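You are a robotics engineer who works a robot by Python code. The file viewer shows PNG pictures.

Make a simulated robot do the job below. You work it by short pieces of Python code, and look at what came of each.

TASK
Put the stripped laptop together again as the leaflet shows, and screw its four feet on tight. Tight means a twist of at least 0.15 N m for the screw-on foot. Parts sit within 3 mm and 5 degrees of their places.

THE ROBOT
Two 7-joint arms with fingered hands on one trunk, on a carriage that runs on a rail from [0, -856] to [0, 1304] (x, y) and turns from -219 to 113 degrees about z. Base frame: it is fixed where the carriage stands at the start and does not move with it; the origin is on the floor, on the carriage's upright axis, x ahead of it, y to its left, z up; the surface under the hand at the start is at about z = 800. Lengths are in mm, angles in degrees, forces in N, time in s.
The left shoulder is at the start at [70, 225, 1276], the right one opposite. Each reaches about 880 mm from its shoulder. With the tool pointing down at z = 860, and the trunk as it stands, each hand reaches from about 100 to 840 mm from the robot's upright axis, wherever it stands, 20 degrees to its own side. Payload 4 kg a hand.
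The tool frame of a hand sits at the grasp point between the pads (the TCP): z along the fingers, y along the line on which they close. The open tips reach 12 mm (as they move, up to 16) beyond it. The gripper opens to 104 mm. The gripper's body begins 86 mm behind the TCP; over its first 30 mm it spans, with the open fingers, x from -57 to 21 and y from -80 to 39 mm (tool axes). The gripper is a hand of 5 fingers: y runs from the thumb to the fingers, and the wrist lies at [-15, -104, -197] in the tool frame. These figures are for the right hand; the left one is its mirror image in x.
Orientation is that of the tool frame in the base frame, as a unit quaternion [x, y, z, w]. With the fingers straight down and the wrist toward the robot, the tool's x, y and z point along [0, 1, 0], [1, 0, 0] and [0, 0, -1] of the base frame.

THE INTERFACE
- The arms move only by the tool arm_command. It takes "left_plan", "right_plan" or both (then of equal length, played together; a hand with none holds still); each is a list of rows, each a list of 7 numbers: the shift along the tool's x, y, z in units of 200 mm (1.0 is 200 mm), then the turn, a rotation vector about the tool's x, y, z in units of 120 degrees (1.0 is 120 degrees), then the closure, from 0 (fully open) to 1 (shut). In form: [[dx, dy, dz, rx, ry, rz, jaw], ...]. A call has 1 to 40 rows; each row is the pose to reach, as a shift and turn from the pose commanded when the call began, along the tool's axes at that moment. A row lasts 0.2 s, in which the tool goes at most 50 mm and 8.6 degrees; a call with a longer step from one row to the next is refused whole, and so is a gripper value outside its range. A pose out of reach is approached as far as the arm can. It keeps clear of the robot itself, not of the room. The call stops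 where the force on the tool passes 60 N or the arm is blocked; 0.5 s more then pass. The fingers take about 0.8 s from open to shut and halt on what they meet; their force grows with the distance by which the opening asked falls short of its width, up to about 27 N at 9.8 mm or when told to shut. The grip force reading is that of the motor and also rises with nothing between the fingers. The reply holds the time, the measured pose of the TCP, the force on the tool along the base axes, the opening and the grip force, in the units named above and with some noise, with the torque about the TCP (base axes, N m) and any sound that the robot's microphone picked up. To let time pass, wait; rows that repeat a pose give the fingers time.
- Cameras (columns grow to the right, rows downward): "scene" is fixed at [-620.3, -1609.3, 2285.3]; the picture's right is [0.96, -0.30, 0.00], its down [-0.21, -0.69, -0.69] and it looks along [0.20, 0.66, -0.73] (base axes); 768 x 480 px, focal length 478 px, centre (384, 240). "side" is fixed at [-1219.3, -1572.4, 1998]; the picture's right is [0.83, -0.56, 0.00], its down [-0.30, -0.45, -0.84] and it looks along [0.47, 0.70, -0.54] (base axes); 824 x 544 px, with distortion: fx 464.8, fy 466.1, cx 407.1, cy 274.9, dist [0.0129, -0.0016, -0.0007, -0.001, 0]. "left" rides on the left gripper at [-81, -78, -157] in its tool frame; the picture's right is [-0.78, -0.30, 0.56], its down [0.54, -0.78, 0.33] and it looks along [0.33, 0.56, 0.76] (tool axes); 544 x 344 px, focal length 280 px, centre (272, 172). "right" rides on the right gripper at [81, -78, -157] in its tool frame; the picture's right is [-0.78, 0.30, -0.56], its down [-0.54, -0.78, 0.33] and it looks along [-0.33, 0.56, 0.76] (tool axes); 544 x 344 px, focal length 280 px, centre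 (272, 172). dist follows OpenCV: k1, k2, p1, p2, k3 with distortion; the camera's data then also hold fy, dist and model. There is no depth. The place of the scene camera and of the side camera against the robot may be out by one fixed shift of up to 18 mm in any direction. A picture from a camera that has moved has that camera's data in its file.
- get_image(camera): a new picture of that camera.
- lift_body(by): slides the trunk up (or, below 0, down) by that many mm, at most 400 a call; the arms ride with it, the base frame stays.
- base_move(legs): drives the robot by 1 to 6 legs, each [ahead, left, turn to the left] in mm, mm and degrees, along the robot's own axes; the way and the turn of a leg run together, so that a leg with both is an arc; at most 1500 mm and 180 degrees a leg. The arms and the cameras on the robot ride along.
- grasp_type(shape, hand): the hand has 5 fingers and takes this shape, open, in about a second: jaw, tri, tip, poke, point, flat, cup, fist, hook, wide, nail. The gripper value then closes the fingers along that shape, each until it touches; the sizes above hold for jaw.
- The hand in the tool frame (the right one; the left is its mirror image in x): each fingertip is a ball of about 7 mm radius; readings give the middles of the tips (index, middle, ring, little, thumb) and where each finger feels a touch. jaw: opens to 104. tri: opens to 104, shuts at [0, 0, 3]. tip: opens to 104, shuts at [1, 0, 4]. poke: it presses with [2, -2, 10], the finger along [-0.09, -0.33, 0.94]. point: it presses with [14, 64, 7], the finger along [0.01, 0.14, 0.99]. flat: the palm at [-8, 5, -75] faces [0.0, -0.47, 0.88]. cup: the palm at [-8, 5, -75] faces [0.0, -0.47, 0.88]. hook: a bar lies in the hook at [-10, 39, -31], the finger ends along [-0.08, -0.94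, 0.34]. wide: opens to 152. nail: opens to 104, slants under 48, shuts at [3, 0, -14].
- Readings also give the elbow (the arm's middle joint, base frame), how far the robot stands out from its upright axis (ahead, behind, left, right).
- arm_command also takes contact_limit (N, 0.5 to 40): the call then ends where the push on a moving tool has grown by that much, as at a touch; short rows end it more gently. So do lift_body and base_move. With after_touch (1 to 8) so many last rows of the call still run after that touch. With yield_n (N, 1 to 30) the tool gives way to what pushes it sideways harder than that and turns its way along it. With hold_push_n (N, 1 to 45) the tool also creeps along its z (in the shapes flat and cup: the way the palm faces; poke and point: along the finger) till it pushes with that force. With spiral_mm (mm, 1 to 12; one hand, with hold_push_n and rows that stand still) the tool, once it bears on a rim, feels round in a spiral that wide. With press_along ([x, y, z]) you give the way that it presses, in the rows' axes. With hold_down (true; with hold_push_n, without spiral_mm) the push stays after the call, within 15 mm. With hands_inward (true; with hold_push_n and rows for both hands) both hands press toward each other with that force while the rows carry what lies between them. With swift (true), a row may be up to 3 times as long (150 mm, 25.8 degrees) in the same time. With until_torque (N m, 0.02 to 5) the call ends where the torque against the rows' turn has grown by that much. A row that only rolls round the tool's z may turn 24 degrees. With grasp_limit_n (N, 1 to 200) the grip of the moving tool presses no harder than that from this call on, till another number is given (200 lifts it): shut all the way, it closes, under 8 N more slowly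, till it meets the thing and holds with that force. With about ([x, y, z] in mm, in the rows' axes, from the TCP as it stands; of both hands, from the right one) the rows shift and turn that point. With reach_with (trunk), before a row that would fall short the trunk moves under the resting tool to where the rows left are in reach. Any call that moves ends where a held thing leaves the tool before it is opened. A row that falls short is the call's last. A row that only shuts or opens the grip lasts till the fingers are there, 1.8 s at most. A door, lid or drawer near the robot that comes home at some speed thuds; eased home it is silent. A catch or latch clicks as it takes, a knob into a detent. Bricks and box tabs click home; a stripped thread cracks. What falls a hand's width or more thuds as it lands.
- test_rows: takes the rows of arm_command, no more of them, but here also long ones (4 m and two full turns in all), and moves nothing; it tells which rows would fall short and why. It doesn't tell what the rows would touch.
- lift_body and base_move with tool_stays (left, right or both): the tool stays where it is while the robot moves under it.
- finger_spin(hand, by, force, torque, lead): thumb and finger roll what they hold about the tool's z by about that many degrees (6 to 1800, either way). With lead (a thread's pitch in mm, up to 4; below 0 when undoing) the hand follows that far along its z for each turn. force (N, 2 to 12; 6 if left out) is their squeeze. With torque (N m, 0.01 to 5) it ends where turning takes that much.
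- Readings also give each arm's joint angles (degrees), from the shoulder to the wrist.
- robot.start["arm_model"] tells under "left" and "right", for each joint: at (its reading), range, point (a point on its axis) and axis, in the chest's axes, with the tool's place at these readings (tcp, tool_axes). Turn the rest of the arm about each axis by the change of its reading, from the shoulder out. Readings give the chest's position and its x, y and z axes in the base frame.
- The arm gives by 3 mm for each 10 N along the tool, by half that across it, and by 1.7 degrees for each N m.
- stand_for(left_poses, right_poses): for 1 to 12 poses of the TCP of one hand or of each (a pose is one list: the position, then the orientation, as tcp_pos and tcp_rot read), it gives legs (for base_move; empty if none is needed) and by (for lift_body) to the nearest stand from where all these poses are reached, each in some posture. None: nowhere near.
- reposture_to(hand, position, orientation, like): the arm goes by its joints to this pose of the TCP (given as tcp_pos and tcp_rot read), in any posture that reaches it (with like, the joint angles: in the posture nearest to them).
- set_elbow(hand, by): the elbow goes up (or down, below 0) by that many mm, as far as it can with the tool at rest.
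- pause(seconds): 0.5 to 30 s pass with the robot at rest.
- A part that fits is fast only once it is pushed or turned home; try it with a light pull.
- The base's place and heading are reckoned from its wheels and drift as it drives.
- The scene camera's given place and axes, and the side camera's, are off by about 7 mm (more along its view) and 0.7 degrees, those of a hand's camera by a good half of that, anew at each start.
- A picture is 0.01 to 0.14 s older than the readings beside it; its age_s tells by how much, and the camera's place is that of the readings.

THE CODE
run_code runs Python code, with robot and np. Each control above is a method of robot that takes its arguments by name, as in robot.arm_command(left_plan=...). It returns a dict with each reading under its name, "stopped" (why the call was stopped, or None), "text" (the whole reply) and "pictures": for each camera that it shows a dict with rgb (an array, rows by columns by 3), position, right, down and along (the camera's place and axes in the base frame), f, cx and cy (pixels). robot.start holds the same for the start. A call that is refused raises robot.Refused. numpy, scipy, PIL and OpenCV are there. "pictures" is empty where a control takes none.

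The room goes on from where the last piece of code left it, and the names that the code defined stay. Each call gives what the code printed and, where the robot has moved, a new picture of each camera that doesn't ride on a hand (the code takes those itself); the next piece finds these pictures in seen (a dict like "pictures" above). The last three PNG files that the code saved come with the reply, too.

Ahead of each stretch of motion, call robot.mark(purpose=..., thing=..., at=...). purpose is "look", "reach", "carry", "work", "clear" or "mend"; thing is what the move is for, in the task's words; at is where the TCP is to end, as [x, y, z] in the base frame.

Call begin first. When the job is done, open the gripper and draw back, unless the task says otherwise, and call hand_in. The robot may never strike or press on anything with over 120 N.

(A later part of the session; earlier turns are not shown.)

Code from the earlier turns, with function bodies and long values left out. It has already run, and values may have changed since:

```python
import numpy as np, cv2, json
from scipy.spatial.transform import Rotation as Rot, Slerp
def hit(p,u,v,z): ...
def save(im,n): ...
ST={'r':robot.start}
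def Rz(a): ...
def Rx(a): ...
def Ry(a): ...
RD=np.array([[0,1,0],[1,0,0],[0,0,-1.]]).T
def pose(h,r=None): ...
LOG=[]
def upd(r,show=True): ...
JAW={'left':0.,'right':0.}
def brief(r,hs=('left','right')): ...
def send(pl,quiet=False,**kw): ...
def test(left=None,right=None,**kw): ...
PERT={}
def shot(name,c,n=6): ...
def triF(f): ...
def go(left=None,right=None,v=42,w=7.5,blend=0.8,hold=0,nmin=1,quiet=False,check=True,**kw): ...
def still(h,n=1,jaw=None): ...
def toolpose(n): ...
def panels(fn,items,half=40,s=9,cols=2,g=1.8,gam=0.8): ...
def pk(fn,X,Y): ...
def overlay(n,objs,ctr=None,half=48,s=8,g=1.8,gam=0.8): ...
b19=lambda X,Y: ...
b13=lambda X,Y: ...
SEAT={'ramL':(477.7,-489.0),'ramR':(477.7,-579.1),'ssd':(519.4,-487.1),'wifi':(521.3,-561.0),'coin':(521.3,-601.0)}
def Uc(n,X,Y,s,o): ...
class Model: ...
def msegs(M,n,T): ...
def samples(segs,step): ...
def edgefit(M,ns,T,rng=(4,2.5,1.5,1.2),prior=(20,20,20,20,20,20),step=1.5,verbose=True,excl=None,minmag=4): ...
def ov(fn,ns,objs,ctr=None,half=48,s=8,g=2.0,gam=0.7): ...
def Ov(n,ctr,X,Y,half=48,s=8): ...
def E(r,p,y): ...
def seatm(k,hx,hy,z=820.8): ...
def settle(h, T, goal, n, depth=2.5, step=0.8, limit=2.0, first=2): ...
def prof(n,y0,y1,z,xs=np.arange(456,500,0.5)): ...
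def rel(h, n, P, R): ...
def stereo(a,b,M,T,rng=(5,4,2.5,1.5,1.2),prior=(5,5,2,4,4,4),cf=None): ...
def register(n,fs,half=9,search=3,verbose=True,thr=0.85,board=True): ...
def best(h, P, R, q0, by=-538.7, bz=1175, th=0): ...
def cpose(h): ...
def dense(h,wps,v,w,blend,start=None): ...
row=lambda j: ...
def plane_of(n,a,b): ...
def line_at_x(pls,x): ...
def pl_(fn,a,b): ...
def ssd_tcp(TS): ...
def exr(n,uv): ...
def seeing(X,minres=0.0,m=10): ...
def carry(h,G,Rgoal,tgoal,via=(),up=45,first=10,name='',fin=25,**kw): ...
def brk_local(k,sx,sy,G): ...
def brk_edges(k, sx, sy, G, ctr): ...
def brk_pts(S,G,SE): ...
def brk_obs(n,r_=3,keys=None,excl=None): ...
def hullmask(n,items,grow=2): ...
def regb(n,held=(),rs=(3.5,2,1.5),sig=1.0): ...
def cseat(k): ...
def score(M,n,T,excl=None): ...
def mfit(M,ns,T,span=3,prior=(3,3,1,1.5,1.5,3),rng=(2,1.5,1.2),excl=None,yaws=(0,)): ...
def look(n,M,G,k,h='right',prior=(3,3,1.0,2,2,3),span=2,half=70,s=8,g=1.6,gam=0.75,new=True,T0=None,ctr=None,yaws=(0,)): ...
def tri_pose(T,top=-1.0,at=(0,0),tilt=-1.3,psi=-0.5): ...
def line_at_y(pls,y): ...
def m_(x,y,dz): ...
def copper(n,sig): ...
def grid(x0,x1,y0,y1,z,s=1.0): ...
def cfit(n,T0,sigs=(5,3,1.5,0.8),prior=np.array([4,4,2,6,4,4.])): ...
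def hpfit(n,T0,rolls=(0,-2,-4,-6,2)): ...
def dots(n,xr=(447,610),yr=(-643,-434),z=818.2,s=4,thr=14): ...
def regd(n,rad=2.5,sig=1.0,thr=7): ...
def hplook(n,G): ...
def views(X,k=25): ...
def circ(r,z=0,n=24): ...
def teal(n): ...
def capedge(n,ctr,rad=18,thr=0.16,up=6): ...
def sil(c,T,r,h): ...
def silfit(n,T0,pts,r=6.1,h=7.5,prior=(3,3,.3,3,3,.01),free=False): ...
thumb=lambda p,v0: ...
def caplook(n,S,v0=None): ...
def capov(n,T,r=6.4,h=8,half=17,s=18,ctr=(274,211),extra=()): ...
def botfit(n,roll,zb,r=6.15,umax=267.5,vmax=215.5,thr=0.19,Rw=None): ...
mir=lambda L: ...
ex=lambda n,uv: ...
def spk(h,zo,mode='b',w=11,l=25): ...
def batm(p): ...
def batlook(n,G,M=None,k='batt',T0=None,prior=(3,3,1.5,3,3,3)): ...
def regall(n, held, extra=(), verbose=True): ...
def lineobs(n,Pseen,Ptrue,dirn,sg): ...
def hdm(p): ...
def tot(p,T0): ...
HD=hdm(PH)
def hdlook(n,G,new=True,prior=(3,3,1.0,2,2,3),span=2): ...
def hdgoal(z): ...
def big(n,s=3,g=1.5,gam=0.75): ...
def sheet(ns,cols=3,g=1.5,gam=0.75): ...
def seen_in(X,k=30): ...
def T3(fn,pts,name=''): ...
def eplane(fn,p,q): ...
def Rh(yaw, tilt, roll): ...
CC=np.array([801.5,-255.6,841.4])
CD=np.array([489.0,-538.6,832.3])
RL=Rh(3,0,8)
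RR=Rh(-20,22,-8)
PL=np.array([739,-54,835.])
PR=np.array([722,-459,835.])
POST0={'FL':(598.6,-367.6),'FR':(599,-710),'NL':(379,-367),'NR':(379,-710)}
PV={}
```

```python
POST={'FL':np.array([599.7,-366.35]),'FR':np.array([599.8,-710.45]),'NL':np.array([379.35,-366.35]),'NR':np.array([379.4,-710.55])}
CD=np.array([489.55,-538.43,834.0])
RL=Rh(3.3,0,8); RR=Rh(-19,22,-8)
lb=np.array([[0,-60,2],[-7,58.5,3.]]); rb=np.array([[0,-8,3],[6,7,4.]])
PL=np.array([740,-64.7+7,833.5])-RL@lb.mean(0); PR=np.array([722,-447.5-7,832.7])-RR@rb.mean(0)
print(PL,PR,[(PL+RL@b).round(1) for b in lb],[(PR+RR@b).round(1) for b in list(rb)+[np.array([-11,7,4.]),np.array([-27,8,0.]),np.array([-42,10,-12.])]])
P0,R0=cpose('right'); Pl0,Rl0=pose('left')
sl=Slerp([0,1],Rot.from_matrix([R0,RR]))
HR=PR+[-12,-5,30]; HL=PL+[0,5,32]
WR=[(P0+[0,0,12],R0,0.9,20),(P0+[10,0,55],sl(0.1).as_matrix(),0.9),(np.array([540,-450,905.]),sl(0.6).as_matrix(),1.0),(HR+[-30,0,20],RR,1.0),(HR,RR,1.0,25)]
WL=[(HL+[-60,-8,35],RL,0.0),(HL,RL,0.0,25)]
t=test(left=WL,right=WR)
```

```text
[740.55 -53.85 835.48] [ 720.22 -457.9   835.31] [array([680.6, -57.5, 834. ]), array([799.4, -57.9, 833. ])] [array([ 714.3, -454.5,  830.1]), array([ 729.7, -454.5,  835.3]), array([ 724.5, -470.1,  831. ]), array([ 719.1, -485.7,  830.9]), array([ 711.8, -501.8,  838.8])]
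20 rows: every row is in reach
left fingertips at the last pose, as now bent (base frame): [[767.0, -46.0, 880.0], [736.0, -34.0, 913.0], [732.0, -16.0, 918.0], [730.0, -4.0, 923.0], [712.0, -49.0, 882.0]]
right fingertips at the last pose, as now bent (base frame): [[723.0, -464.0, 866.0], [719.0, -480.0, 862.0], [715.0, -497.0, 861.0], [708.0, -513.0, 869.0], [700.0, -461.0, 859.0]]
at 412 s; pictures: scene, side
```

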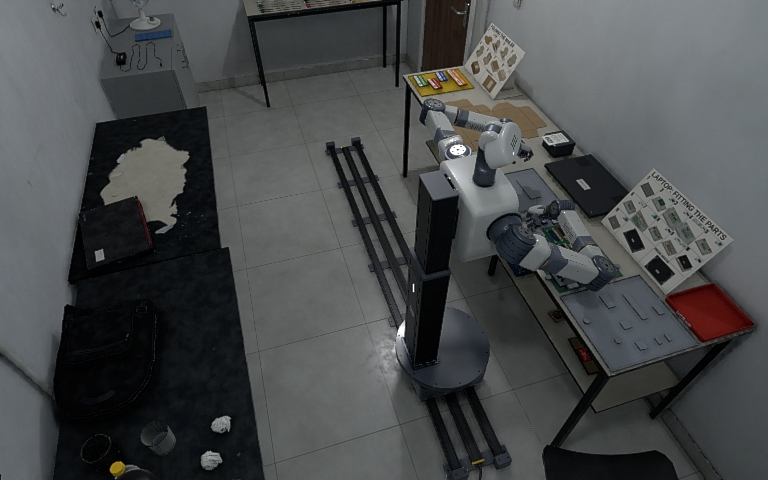

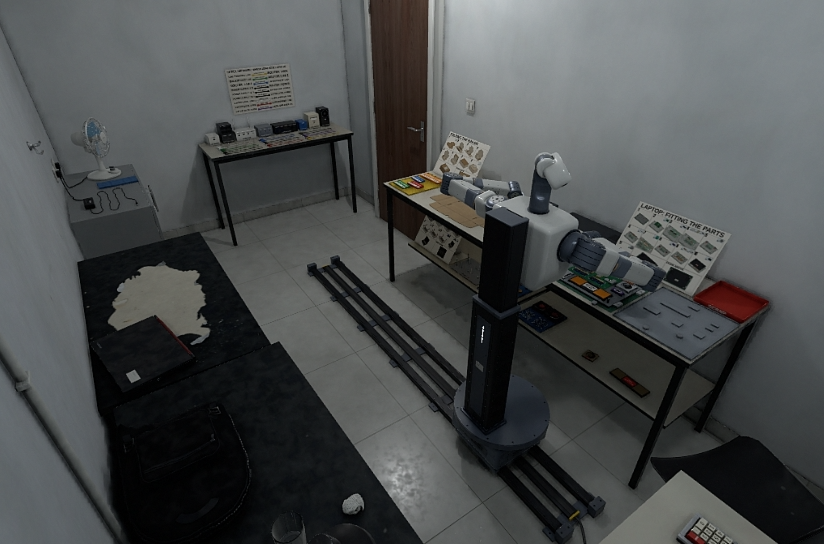

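```python
robot.mark(purpose='reach',thing='cover',at=PL.tolist())
r=upd(robot.grasp_type(shape='tri',hand='left'),False); JAW['left']=0.0; brief(r)
P0,R0=cpose('right')
WR=[(P0+[0,0,12],R0,0.9,20),(P0+[10,0,55],sl(0.1).as_matrix(),0.9),(np.array([540,-450,905.]),sl(0.6).as_matrix(),1.0),(HR+[-30,0,20],RR,1.0),(HR,RR,1.0,25)]
r=go(left=WL,right=WR,hold=1)
print(r['left_fingertips'],r['right_fingertips'])
shot('l62','left',6); shot('r139','right',6)
save(big('l62'),'a.png'); save(big('r139'),'b.png')
```

```text
t=412.6 stopped=None
 left [ 490.7 -111.3  916.4] yaw -0.3 tilt 0.3 F [0.0, -0.3, 0.3] T [0.01, 0.01, 0.02] gap 98.4 grip 0.0 q [100, 89, -112, 115, 64, -47, 36]
 right [ 399.  -426.8  829.5] yaw 94.9 tilt 0.6 F [-0.4, 0.7, 14.4] T [0.11, 0.09, -0.01] gap 16.6 grip 3.8 q [62, 18, -85, 102, 73, -55, -15]
  | right_touch: [[9.7, 13.3, 10.5], [-6.7, 10.5, 11.5], -, -, [4.1, -12.2, 10.6]]
t=413.6 stopped=stopped in row 3 (right hand): the held thing left the tool; the commanded pose is now the measured one
 left [ 498.5 -108.8  915.9] yaw -0.3 tilt 0.3 F [0.0, 0.4, 0.7] T [-0.03, 0.01, -0.02] gap 94.7 grip 0.0 q [100, 88, -112, 113, 65, -46, 35]
 right [ 402.6 -429.9  834.7] yaw 93.3 tilt 0.5 F [0.3, 0.1, 0.8] T [0.03, -0.01, 0.01] gap 14.4 grip 0.1 q [62, 18, -84, 103, 72, -56, -13]
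  | left joints allow a turn about the tool's z of: [190.0, -140.0]
  | right joints allow a turn about the tool's z of: [100.0, -170.0]
  | stopped in row 3 (right hand): the held thing left the tool; the commanded pose is now the measured one
[[-8.3, 59.3, 3.1], [8.4, 58.6, 4.0], [24.8, -6.5, -55.5], [36.0, -8.4, -62.3], [0.1, -58.5, 1.3]] [[5.3, 15.3, 3.2], [-10.2, 14.3, 4.0], [-27.7, 15.8, -0.1], [-43.0, 18.0, -11.7], [-0.1, -15.3, 2.7]]
at 416 s; pictures: scene, side, a.png, b.png
```

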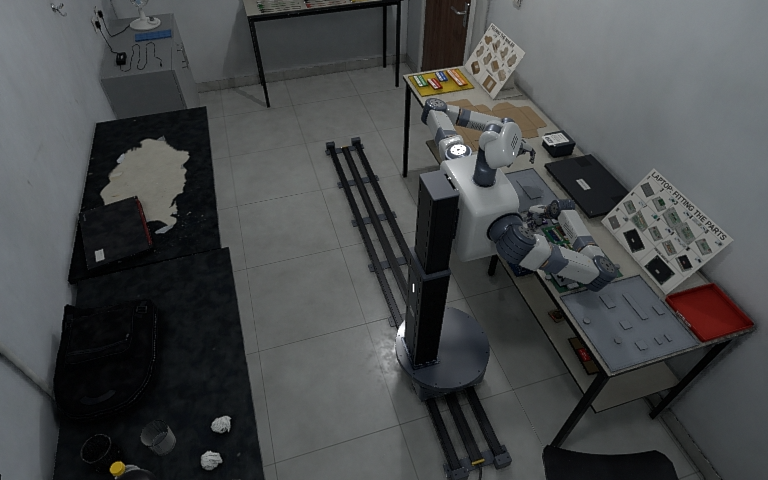

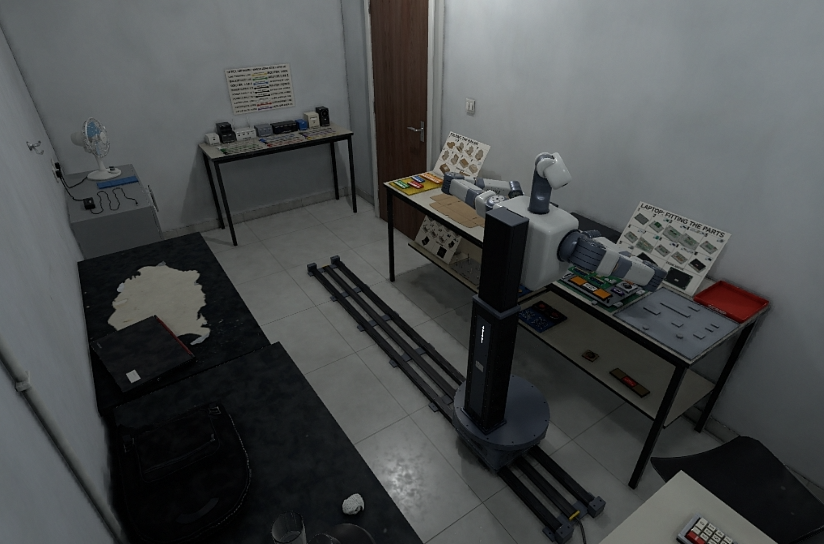

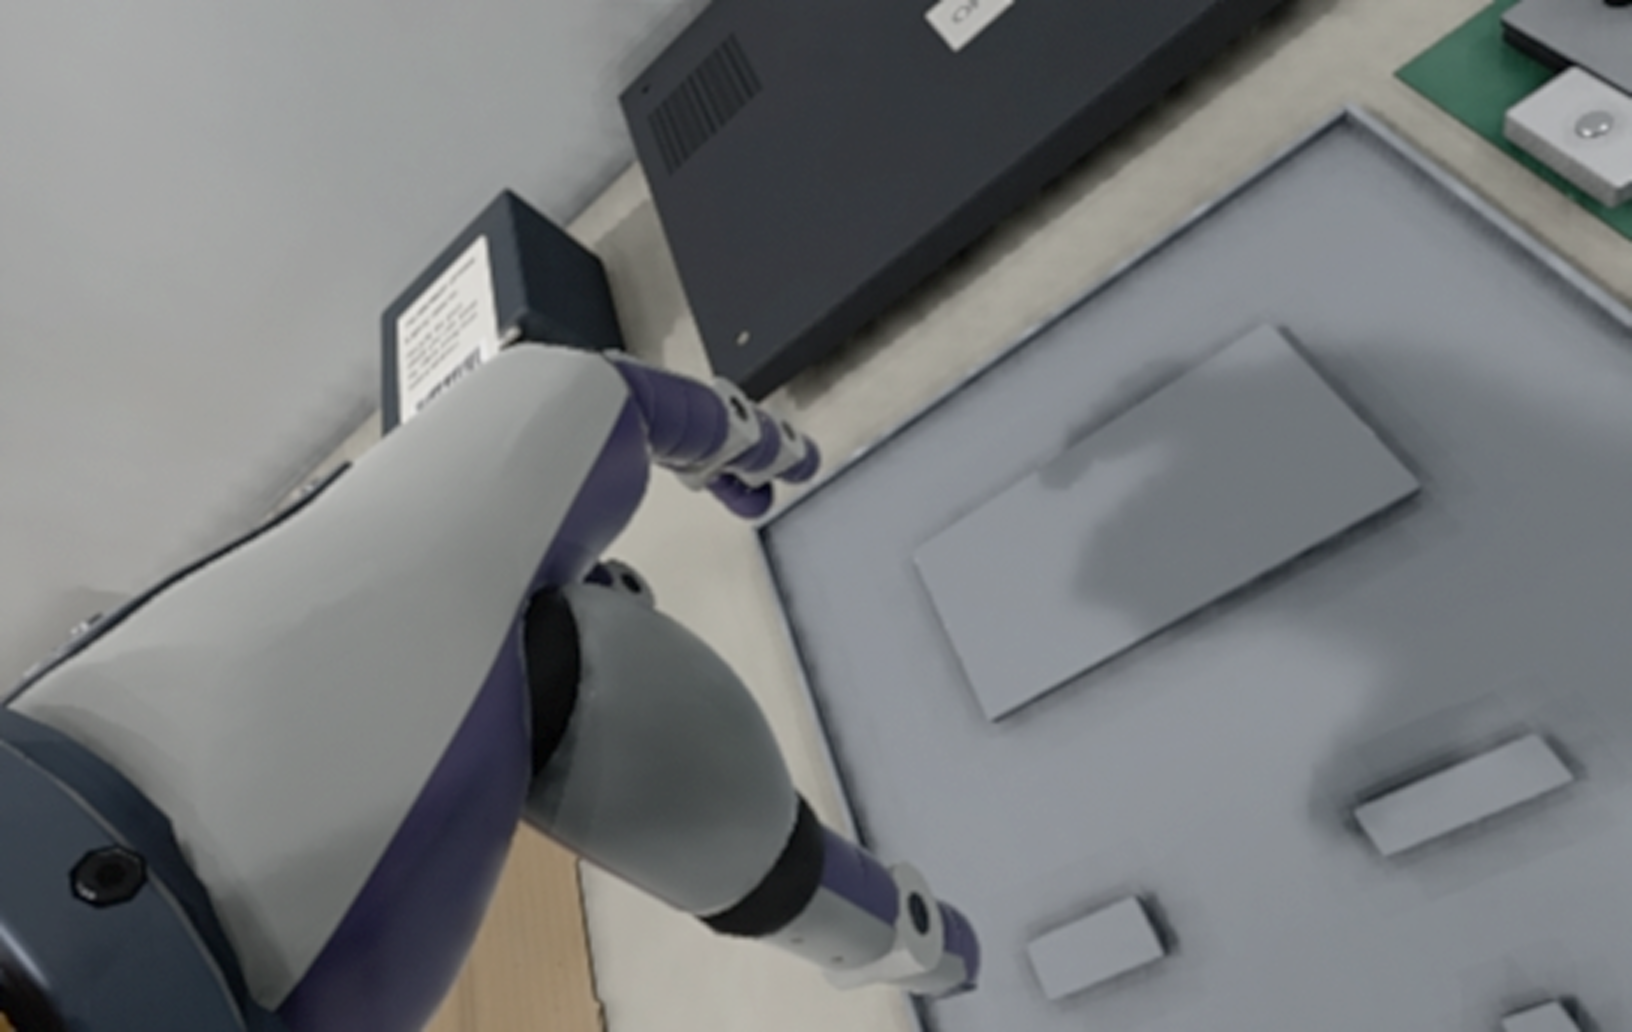

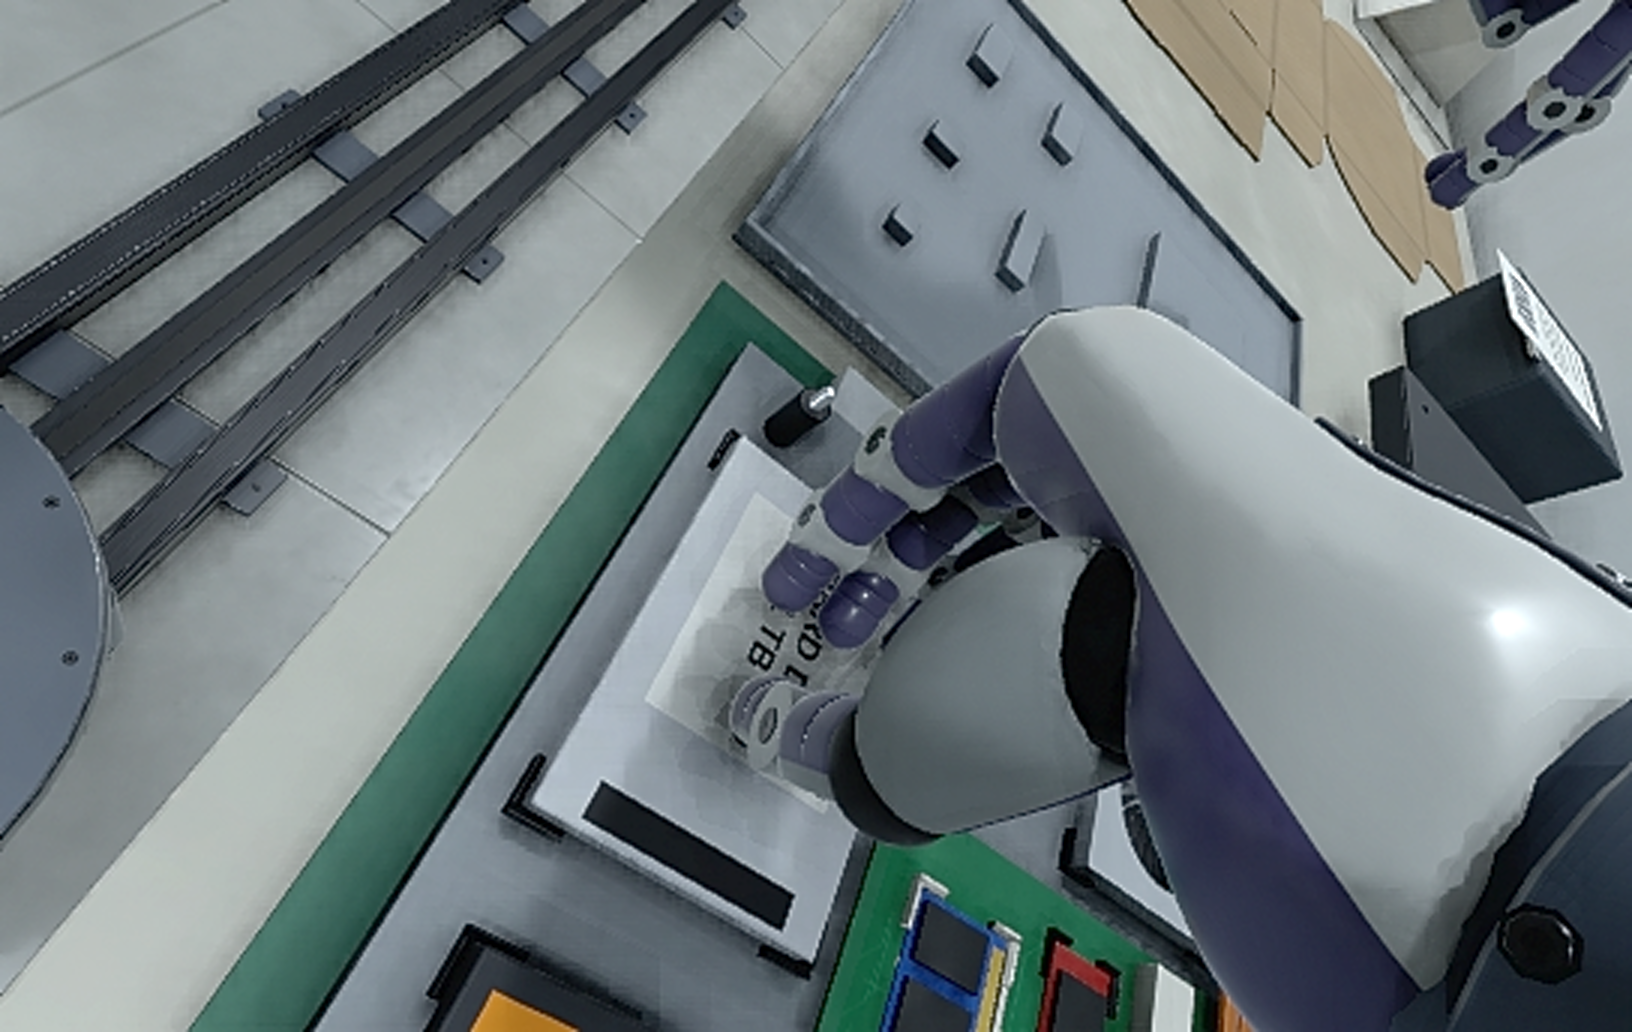

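```python
n='r139'; T0=(Rz(0.05),np.r_[SEAT['drive'],820.0]); regb(n); T=mfit(HD,[n],T0,span=1,prior=(3,3,2,3,3,3)); print('disk off',T[1][:2]-SEAT['drive'])
P0,R0=cpose('right'); sl=Slerp([0,1],Rot.from_matrix([R0,RR]))
WR=[(P0+[8,0,50],sl(0.1).as_matrix(),0.9),(np.array([540,-450,905.]),sl(0.6).as_matrix(),1.0),(HR+[-30,0,20],RR,1.0),(HR,RR,1.0,25)]
r=go(left=WL,right=WR,hold=1)
print(r['left_fingertips'],r['right_fingertips'])
shot('l63','left',6); shot('r140','right',6)
save(big('l63'),'a.png'); save(big('r140'),'b.png')
```

```text
regb r139 17 med 0.08 shift [-0.23  0.35 -0.45]
mfit [np.float32(6.78), np.float32(6.21), np.float32(6.21), np.float32(6.21)] t [ 405.56 -428.58  820.77] rpy [  3.02 -10.67   0.1 ]
disk off [1.16 1.64]
t=422.8 stopped=None
 left [740.4 -49.5 866.9] yaw 3.2 tilt 8.0 F [0.4, 0.1, 0.5] T [-0.02, 0.02, -0.02] gap 94.7 grip 0.1 q [80, 41, -95, 28, 114, -44, -17]
 right [ 707.8 -464.1  865.8] yaw -23.1 tilt 23.2 F [0.6, -0.5, 0.3] T [0.0, 0.01, 0.02] gap 0.0 grip 4.1 q [58, -2, -69, 65, -2, -74, 92]
  | left joints allow a turn about the tool's z of: [0.0, -60.0]
  | right joints allow a turn about the tool's z of: [40.0, -70.0]
[[-8.3, 59.3, 3.1], [8.4, 58.6, 4.0], [24.8, -6.5, -55.5], [36.0, -8.4, -62.3], [0.1, -58.5, 1.3]] [[6.1, 5.9, 3.4], [-10.8, 3.7, 2.9], [-28.0, 2.7, -0.2], [-41.9, 6.2, -12.0], [0.0, -4.0, 3.6]]
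at 425 s; pictures: scene, side, a.png, b.png
```

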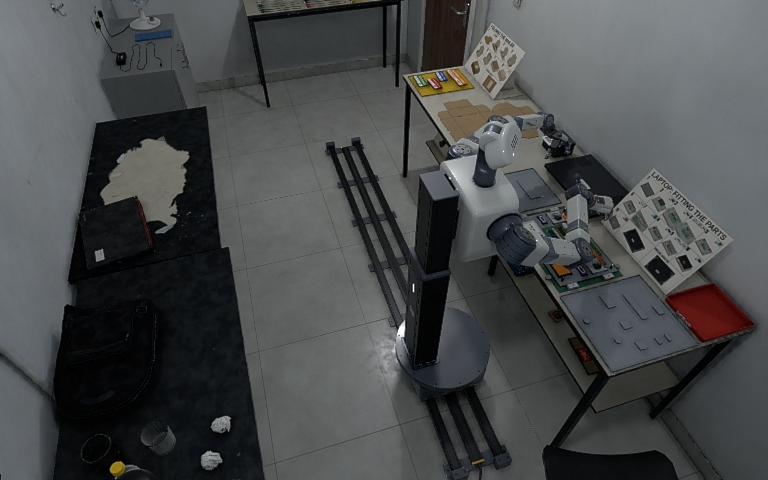

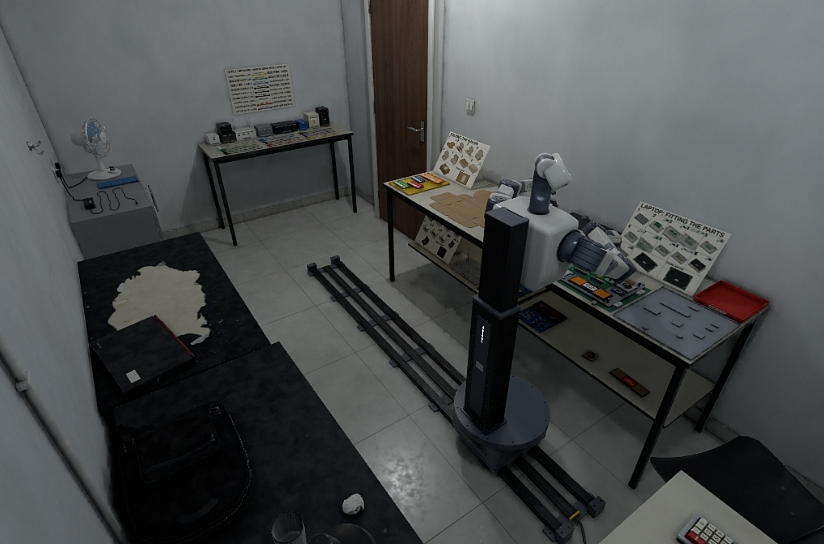

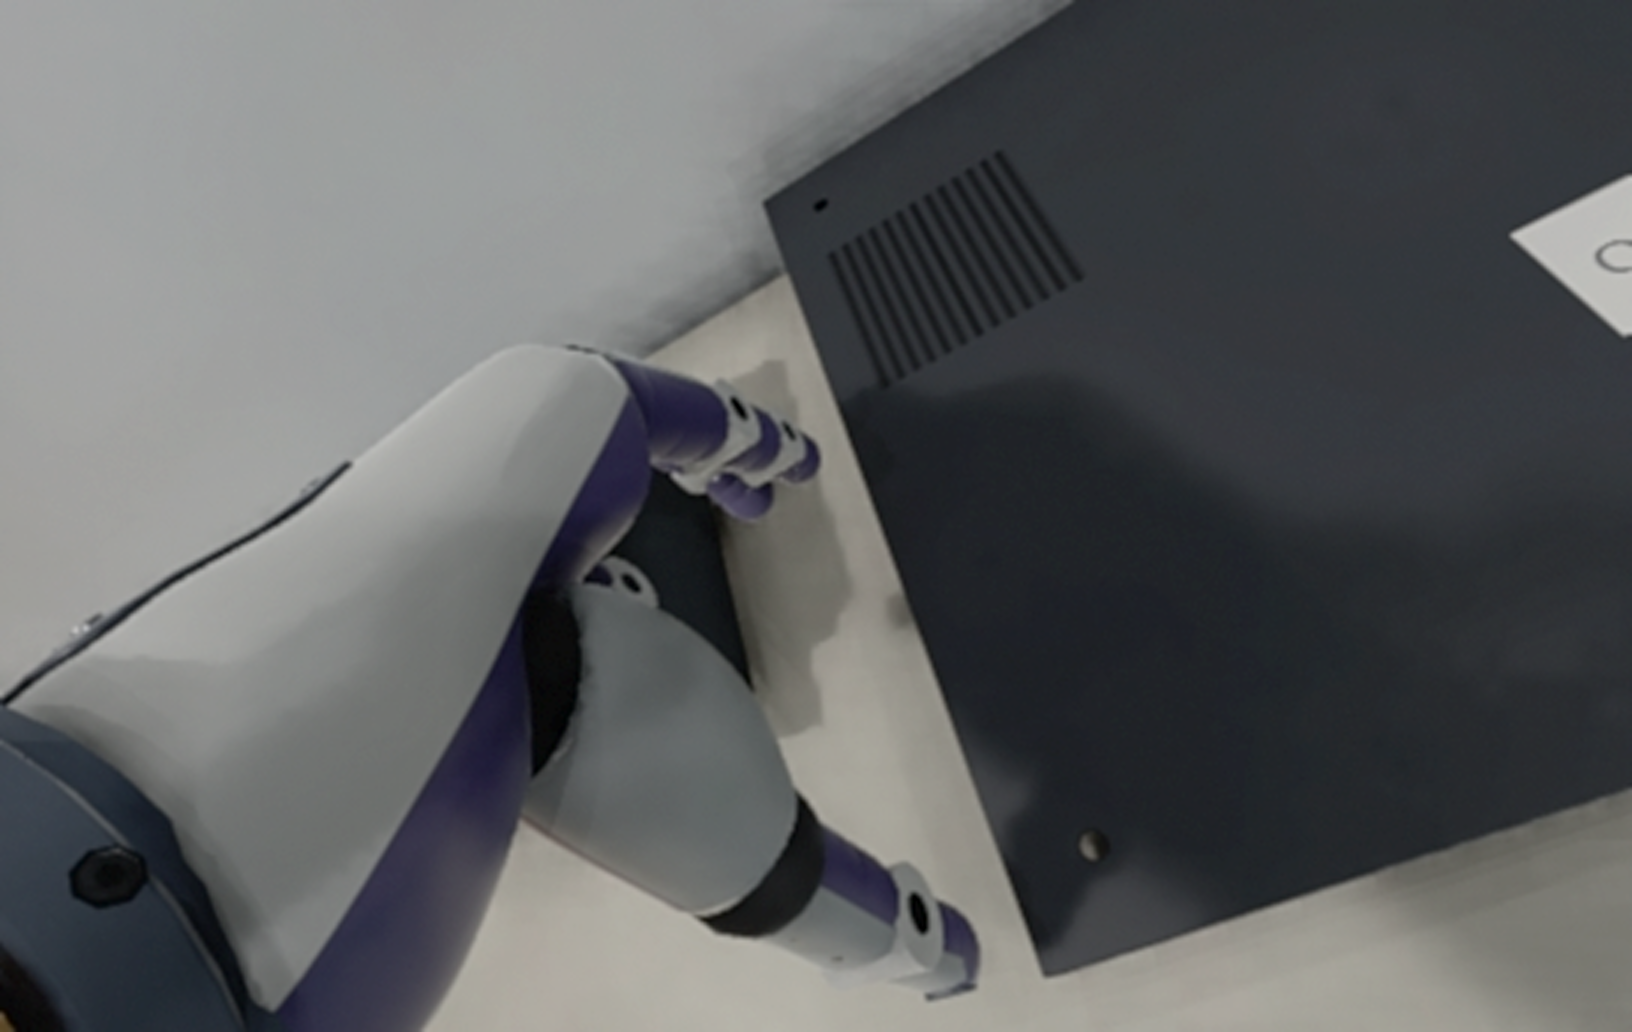

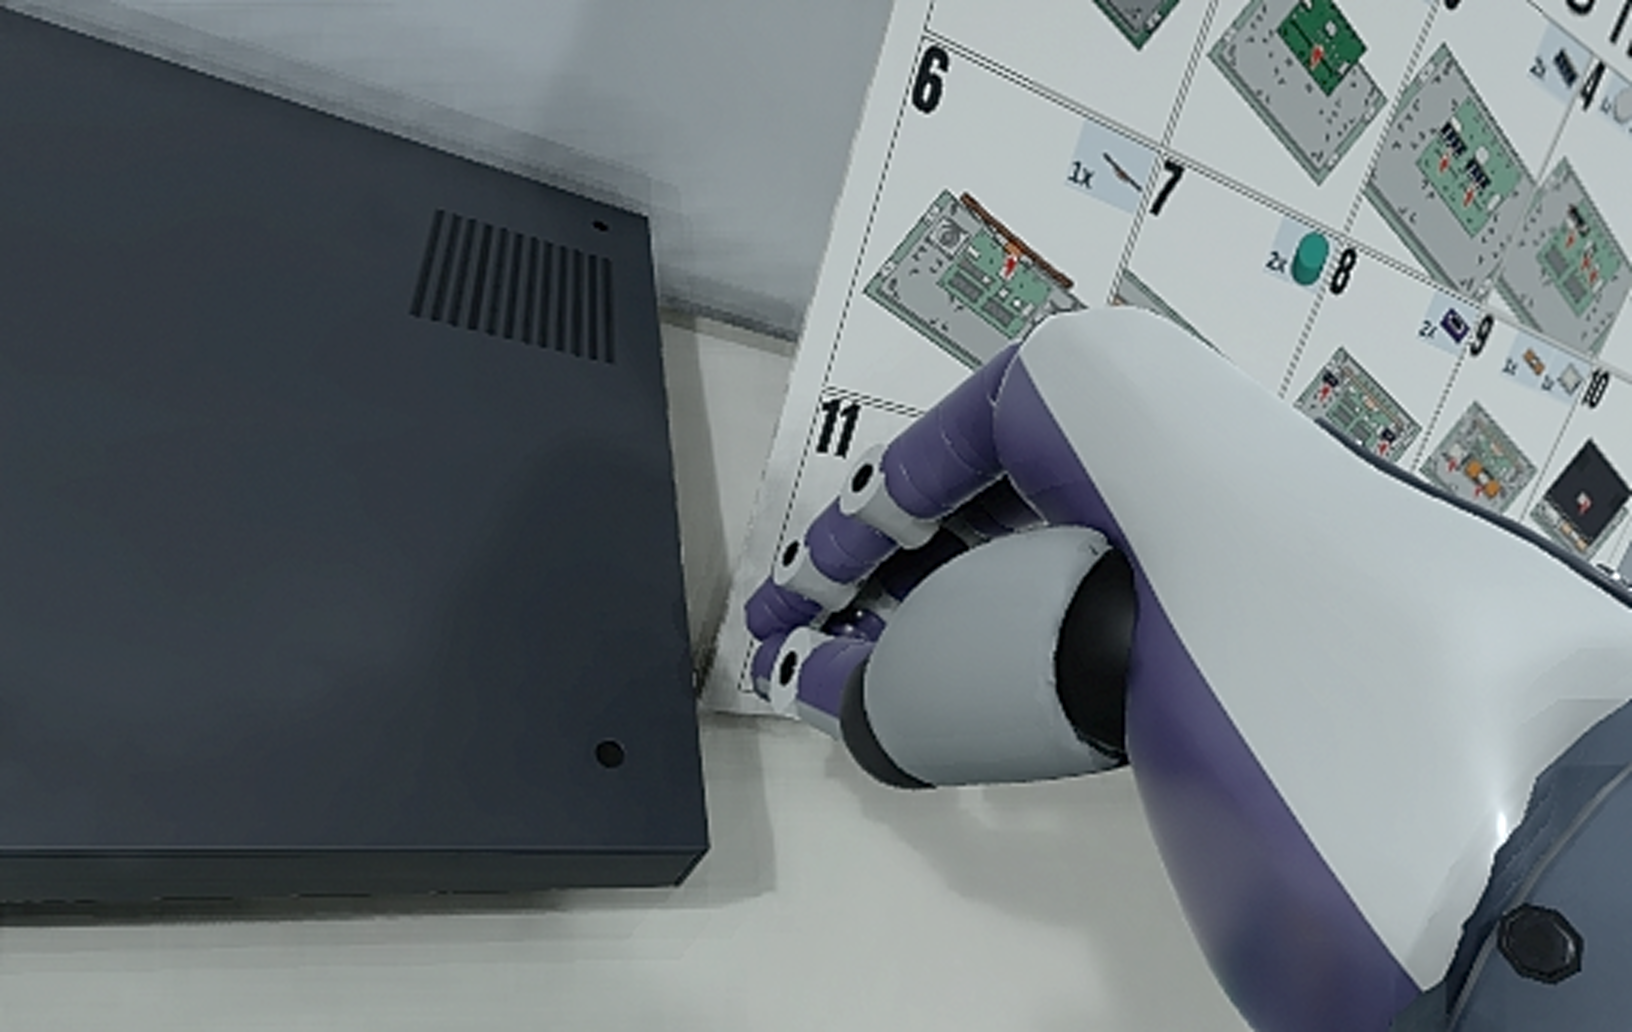

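```python
n='r139'; T0=(Rz(0.0),np.r_[np.array(SEAT['drive'])+[0.3,0.5],819.6]); Sm,St=cseat('drive')
save(overlay(n,[(msegs(HD,n,T0),T0),(msegs(Sm,n,St),St)],T0[1],105,5,2.0,0.7),'b.png')
panels('a',[('l63',(348,325)),('l63',(364,281)),('l63',(255,67)),('l63',(273,68)),('r140',(235,283)),('r140',(203,251)),('r140',(215,72)),('r140',(200,75))],half=14,s=14,cols=4,g=2.6,gam=0.6)
save(cv2.resize(big('r140',1,2.5,0.5)[270:335,0:280],None,fx=6,fy=6,interpolation=cv2.INTER_CUBIC),'c.png')
```

```text
at 425 s; pictures: b.png, a.png, c.png
```

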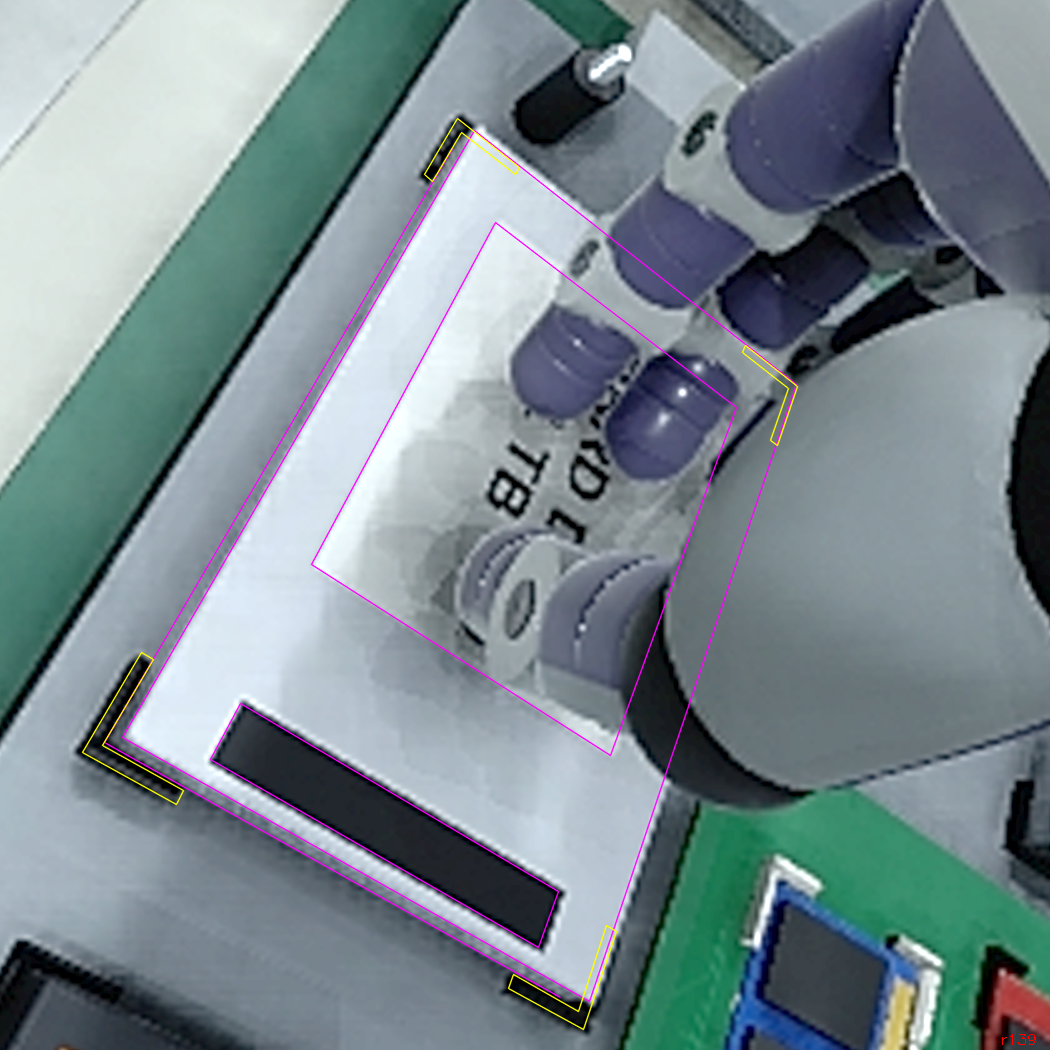

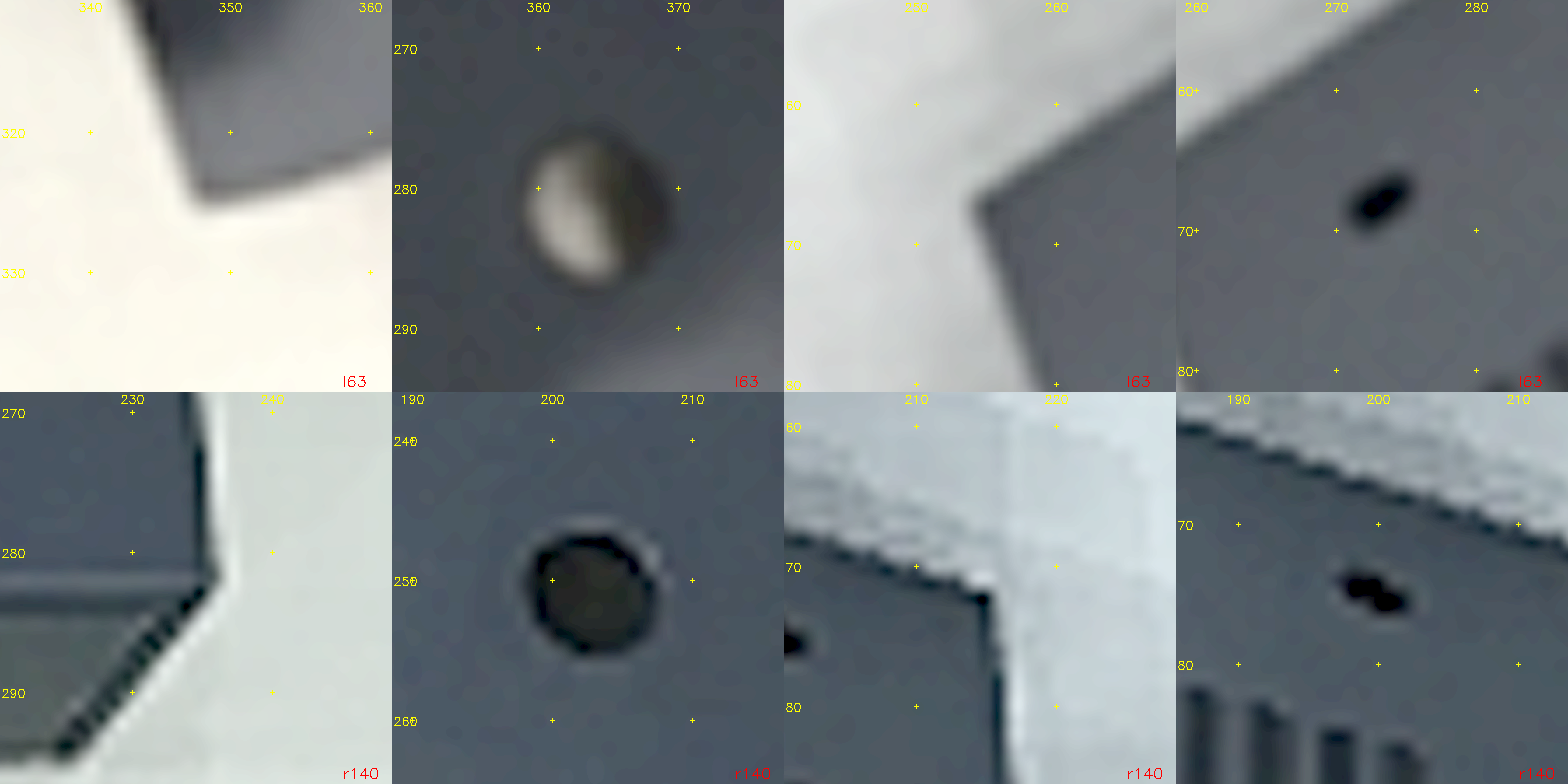

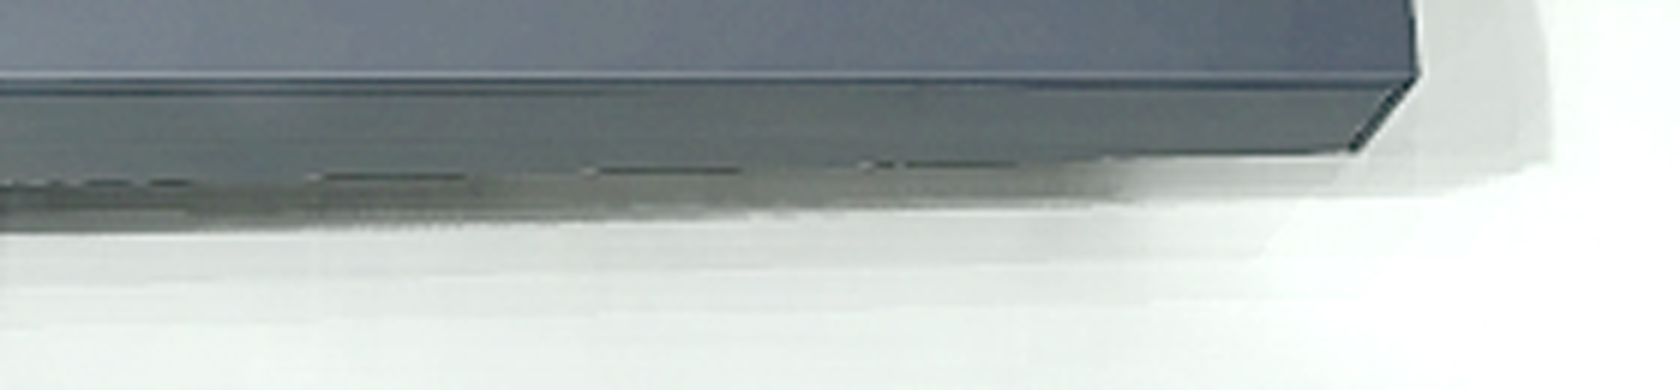

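```python
Q={'NLt':(197,210),'NLh':(597,209),'FLt':(972,203),'FLh':(1381,203),'NRt':(217,583),'NRh':(592,594),'FRt':(994,593),'FRh':(1373,594)}
CQ={k:pk('a',*v) for k,v in Q.items()}
for k,v in CQ.items(): print(k,hit(*v,841.4).round(1))
# hole diameter
print(np.linalg.norm(hit(*pk('a',527,592),841.4)-hit(*pk('a',660,598),841.4)),np.linalg.norm(hit(*pk('a',597,130),841.4)-hit(*pk('a',597,288),841.4)))
for h,n in (('left','l63'),('right','r140')):
    Pc,Rc=toolpose(n); P,R=pose(h); print(h,Pc-P,[(Pc+Rc@np.array(t)).round(1).tolist() for t in ST['r'][h+'_fingertips']])
```

```text
NLt [672.6 -64.3 841.4]
NLh [692.1 -83.7 841.4]
FLt [929.8 -63.9 841.4]
FLh [911.3 -82.8 841.4]
NRt [ 672.4 -448.4  841.4]
NRh [ 692.  -428.5  841.4]
FRt [ 932.2 -447.3  841.4]
FRh [ 912.2 -427.8  841.4]
5.928878864074192 6.5697991528980895
left [ 1.13  0.58 -0.14] [[801.2, -54.2, 864.6], [799.6, -37.8, 861.4], [733.4, -17.2, 918.4], [730.9, -5.3, 923.6], [683.1, -52.3, 865.7]]
right [-1.31 -0.97 -1.23] [[714.8, -461.2, 864.7], [707.5, -476.0, 860.4], [700.2, -491.8, 858.7], [694.6, -507.4, 867.1], [704.3, -463.1, 860.0]]
at 425 s; pictures: none, as the robot has not moved
```

```python
Pl,Rl=pose('left'); Pr,Rr=pose('right')
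Pcl,_=toolpose('l63'); Pcr,_=toolpose('r140')
Rl2=Rz(0.4)@Rl
robot.mark(purpose='reach',thing='cover',at=(Pl+[-1,-1,-31.5]).tolist())
r=go(left=[(Pl+[-1,-0.3,-20],Rl2,0.0,5),(Pl+[-1,-1.5,-31.5],Rl2,0.0,4)],right=[(Pr+[10,1,-20],Rr,1.0,5),(Pr+[14.5,4,-30.5],Rr,1.0,4)],contact_limit=3)
print(r.get('left_touch'),r.get('right_touch'))
if r['stopped'] is None:
    pl={**still('left',6),**still('right',6)}
    r=send(pl,hold_push_n=8,hands_inward=True)
    print(r['left_fingertips'],r['right_fingertips'])
shot('l64','left',4); shot('r141','right',4)
save(big('l64'),'a.png'); save(big('r141'),'b.png')
```

```text
t=428.2 stopped=None
 left [740.1 -50.5 835. ] yaw 3.7 tilt 7.9 F [1.1, 0.9, -1.2] T [0.03, -0.04, -0.02] gap 94.7 grip 0.1 q [76, 38, -92, 23, 116, -42, -21]
 right [ 722.  -457.7  835.9] yaw -23.1 tilt 23.0 F [0.4, -0.3, 0.2] T [0.01, 0.04, -0.01] gap 0.0 grip 4.1 q [65, -4, -84, 56, 8, -68, 102]
  | left joints allow a turn about the tool's z of: [0.0, -60.0]
  | right joints allow a turn about the tool's z of: [30.0, -90.0]
None None
t=430.1 stopped=None
 left [737.5 -53.5 835.7] yaw 4.3 tilt 7.5 F [0.5, 8.6, -0.2] T [0.0, -0.01, 0.19] gap 92.9 grip 0.0 q [76, 40, -94, 28, 114, -40, -16]
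 right [ 722.2 -456.   833.6] yaw -23.3 tilt 22.9 F [-1.9, -8.4, 2.6] T [0.06, 0.03, 0.02] gap 0.0 grip 4.2 q [65, -5, -84, 54, 8, -68, 102]
  | left_mean force: [0.65, 5.31, -0.28]
  | left_touch: [[-13.3, 57.7, 1.9], -, -, -, [-5.0, -59.6, 1.0]]
  | right_mean force: [-0.9, -5.71, 1.21]
  | right_touch: [[7.0, 4.0, 4.3], -, -, -, [3.4, -15.5, -12.2]]
  | left joints allow a turn about the tool's z of: [0.0, -60.0]
  | right joints allow a turn about the tool's z of: [30.0, -90.0]
[[-8.2, 57.6, 2.3], [8.4, 58.6, 4.0], [24.8, -6.5, -55.5], [36.0, -8.4, -62.3], [1.0, -58.9, 0.4]] [[5.5, 6.7, 4.5], [-10.6, 4.8, 3.8], [-28.0, 2.7, -0.2], [-41.9, 6.2, -12.0], [-1.9, -2.7, 2.2]]
at 432 s; pictures: scene, side, a.png, b.png
```

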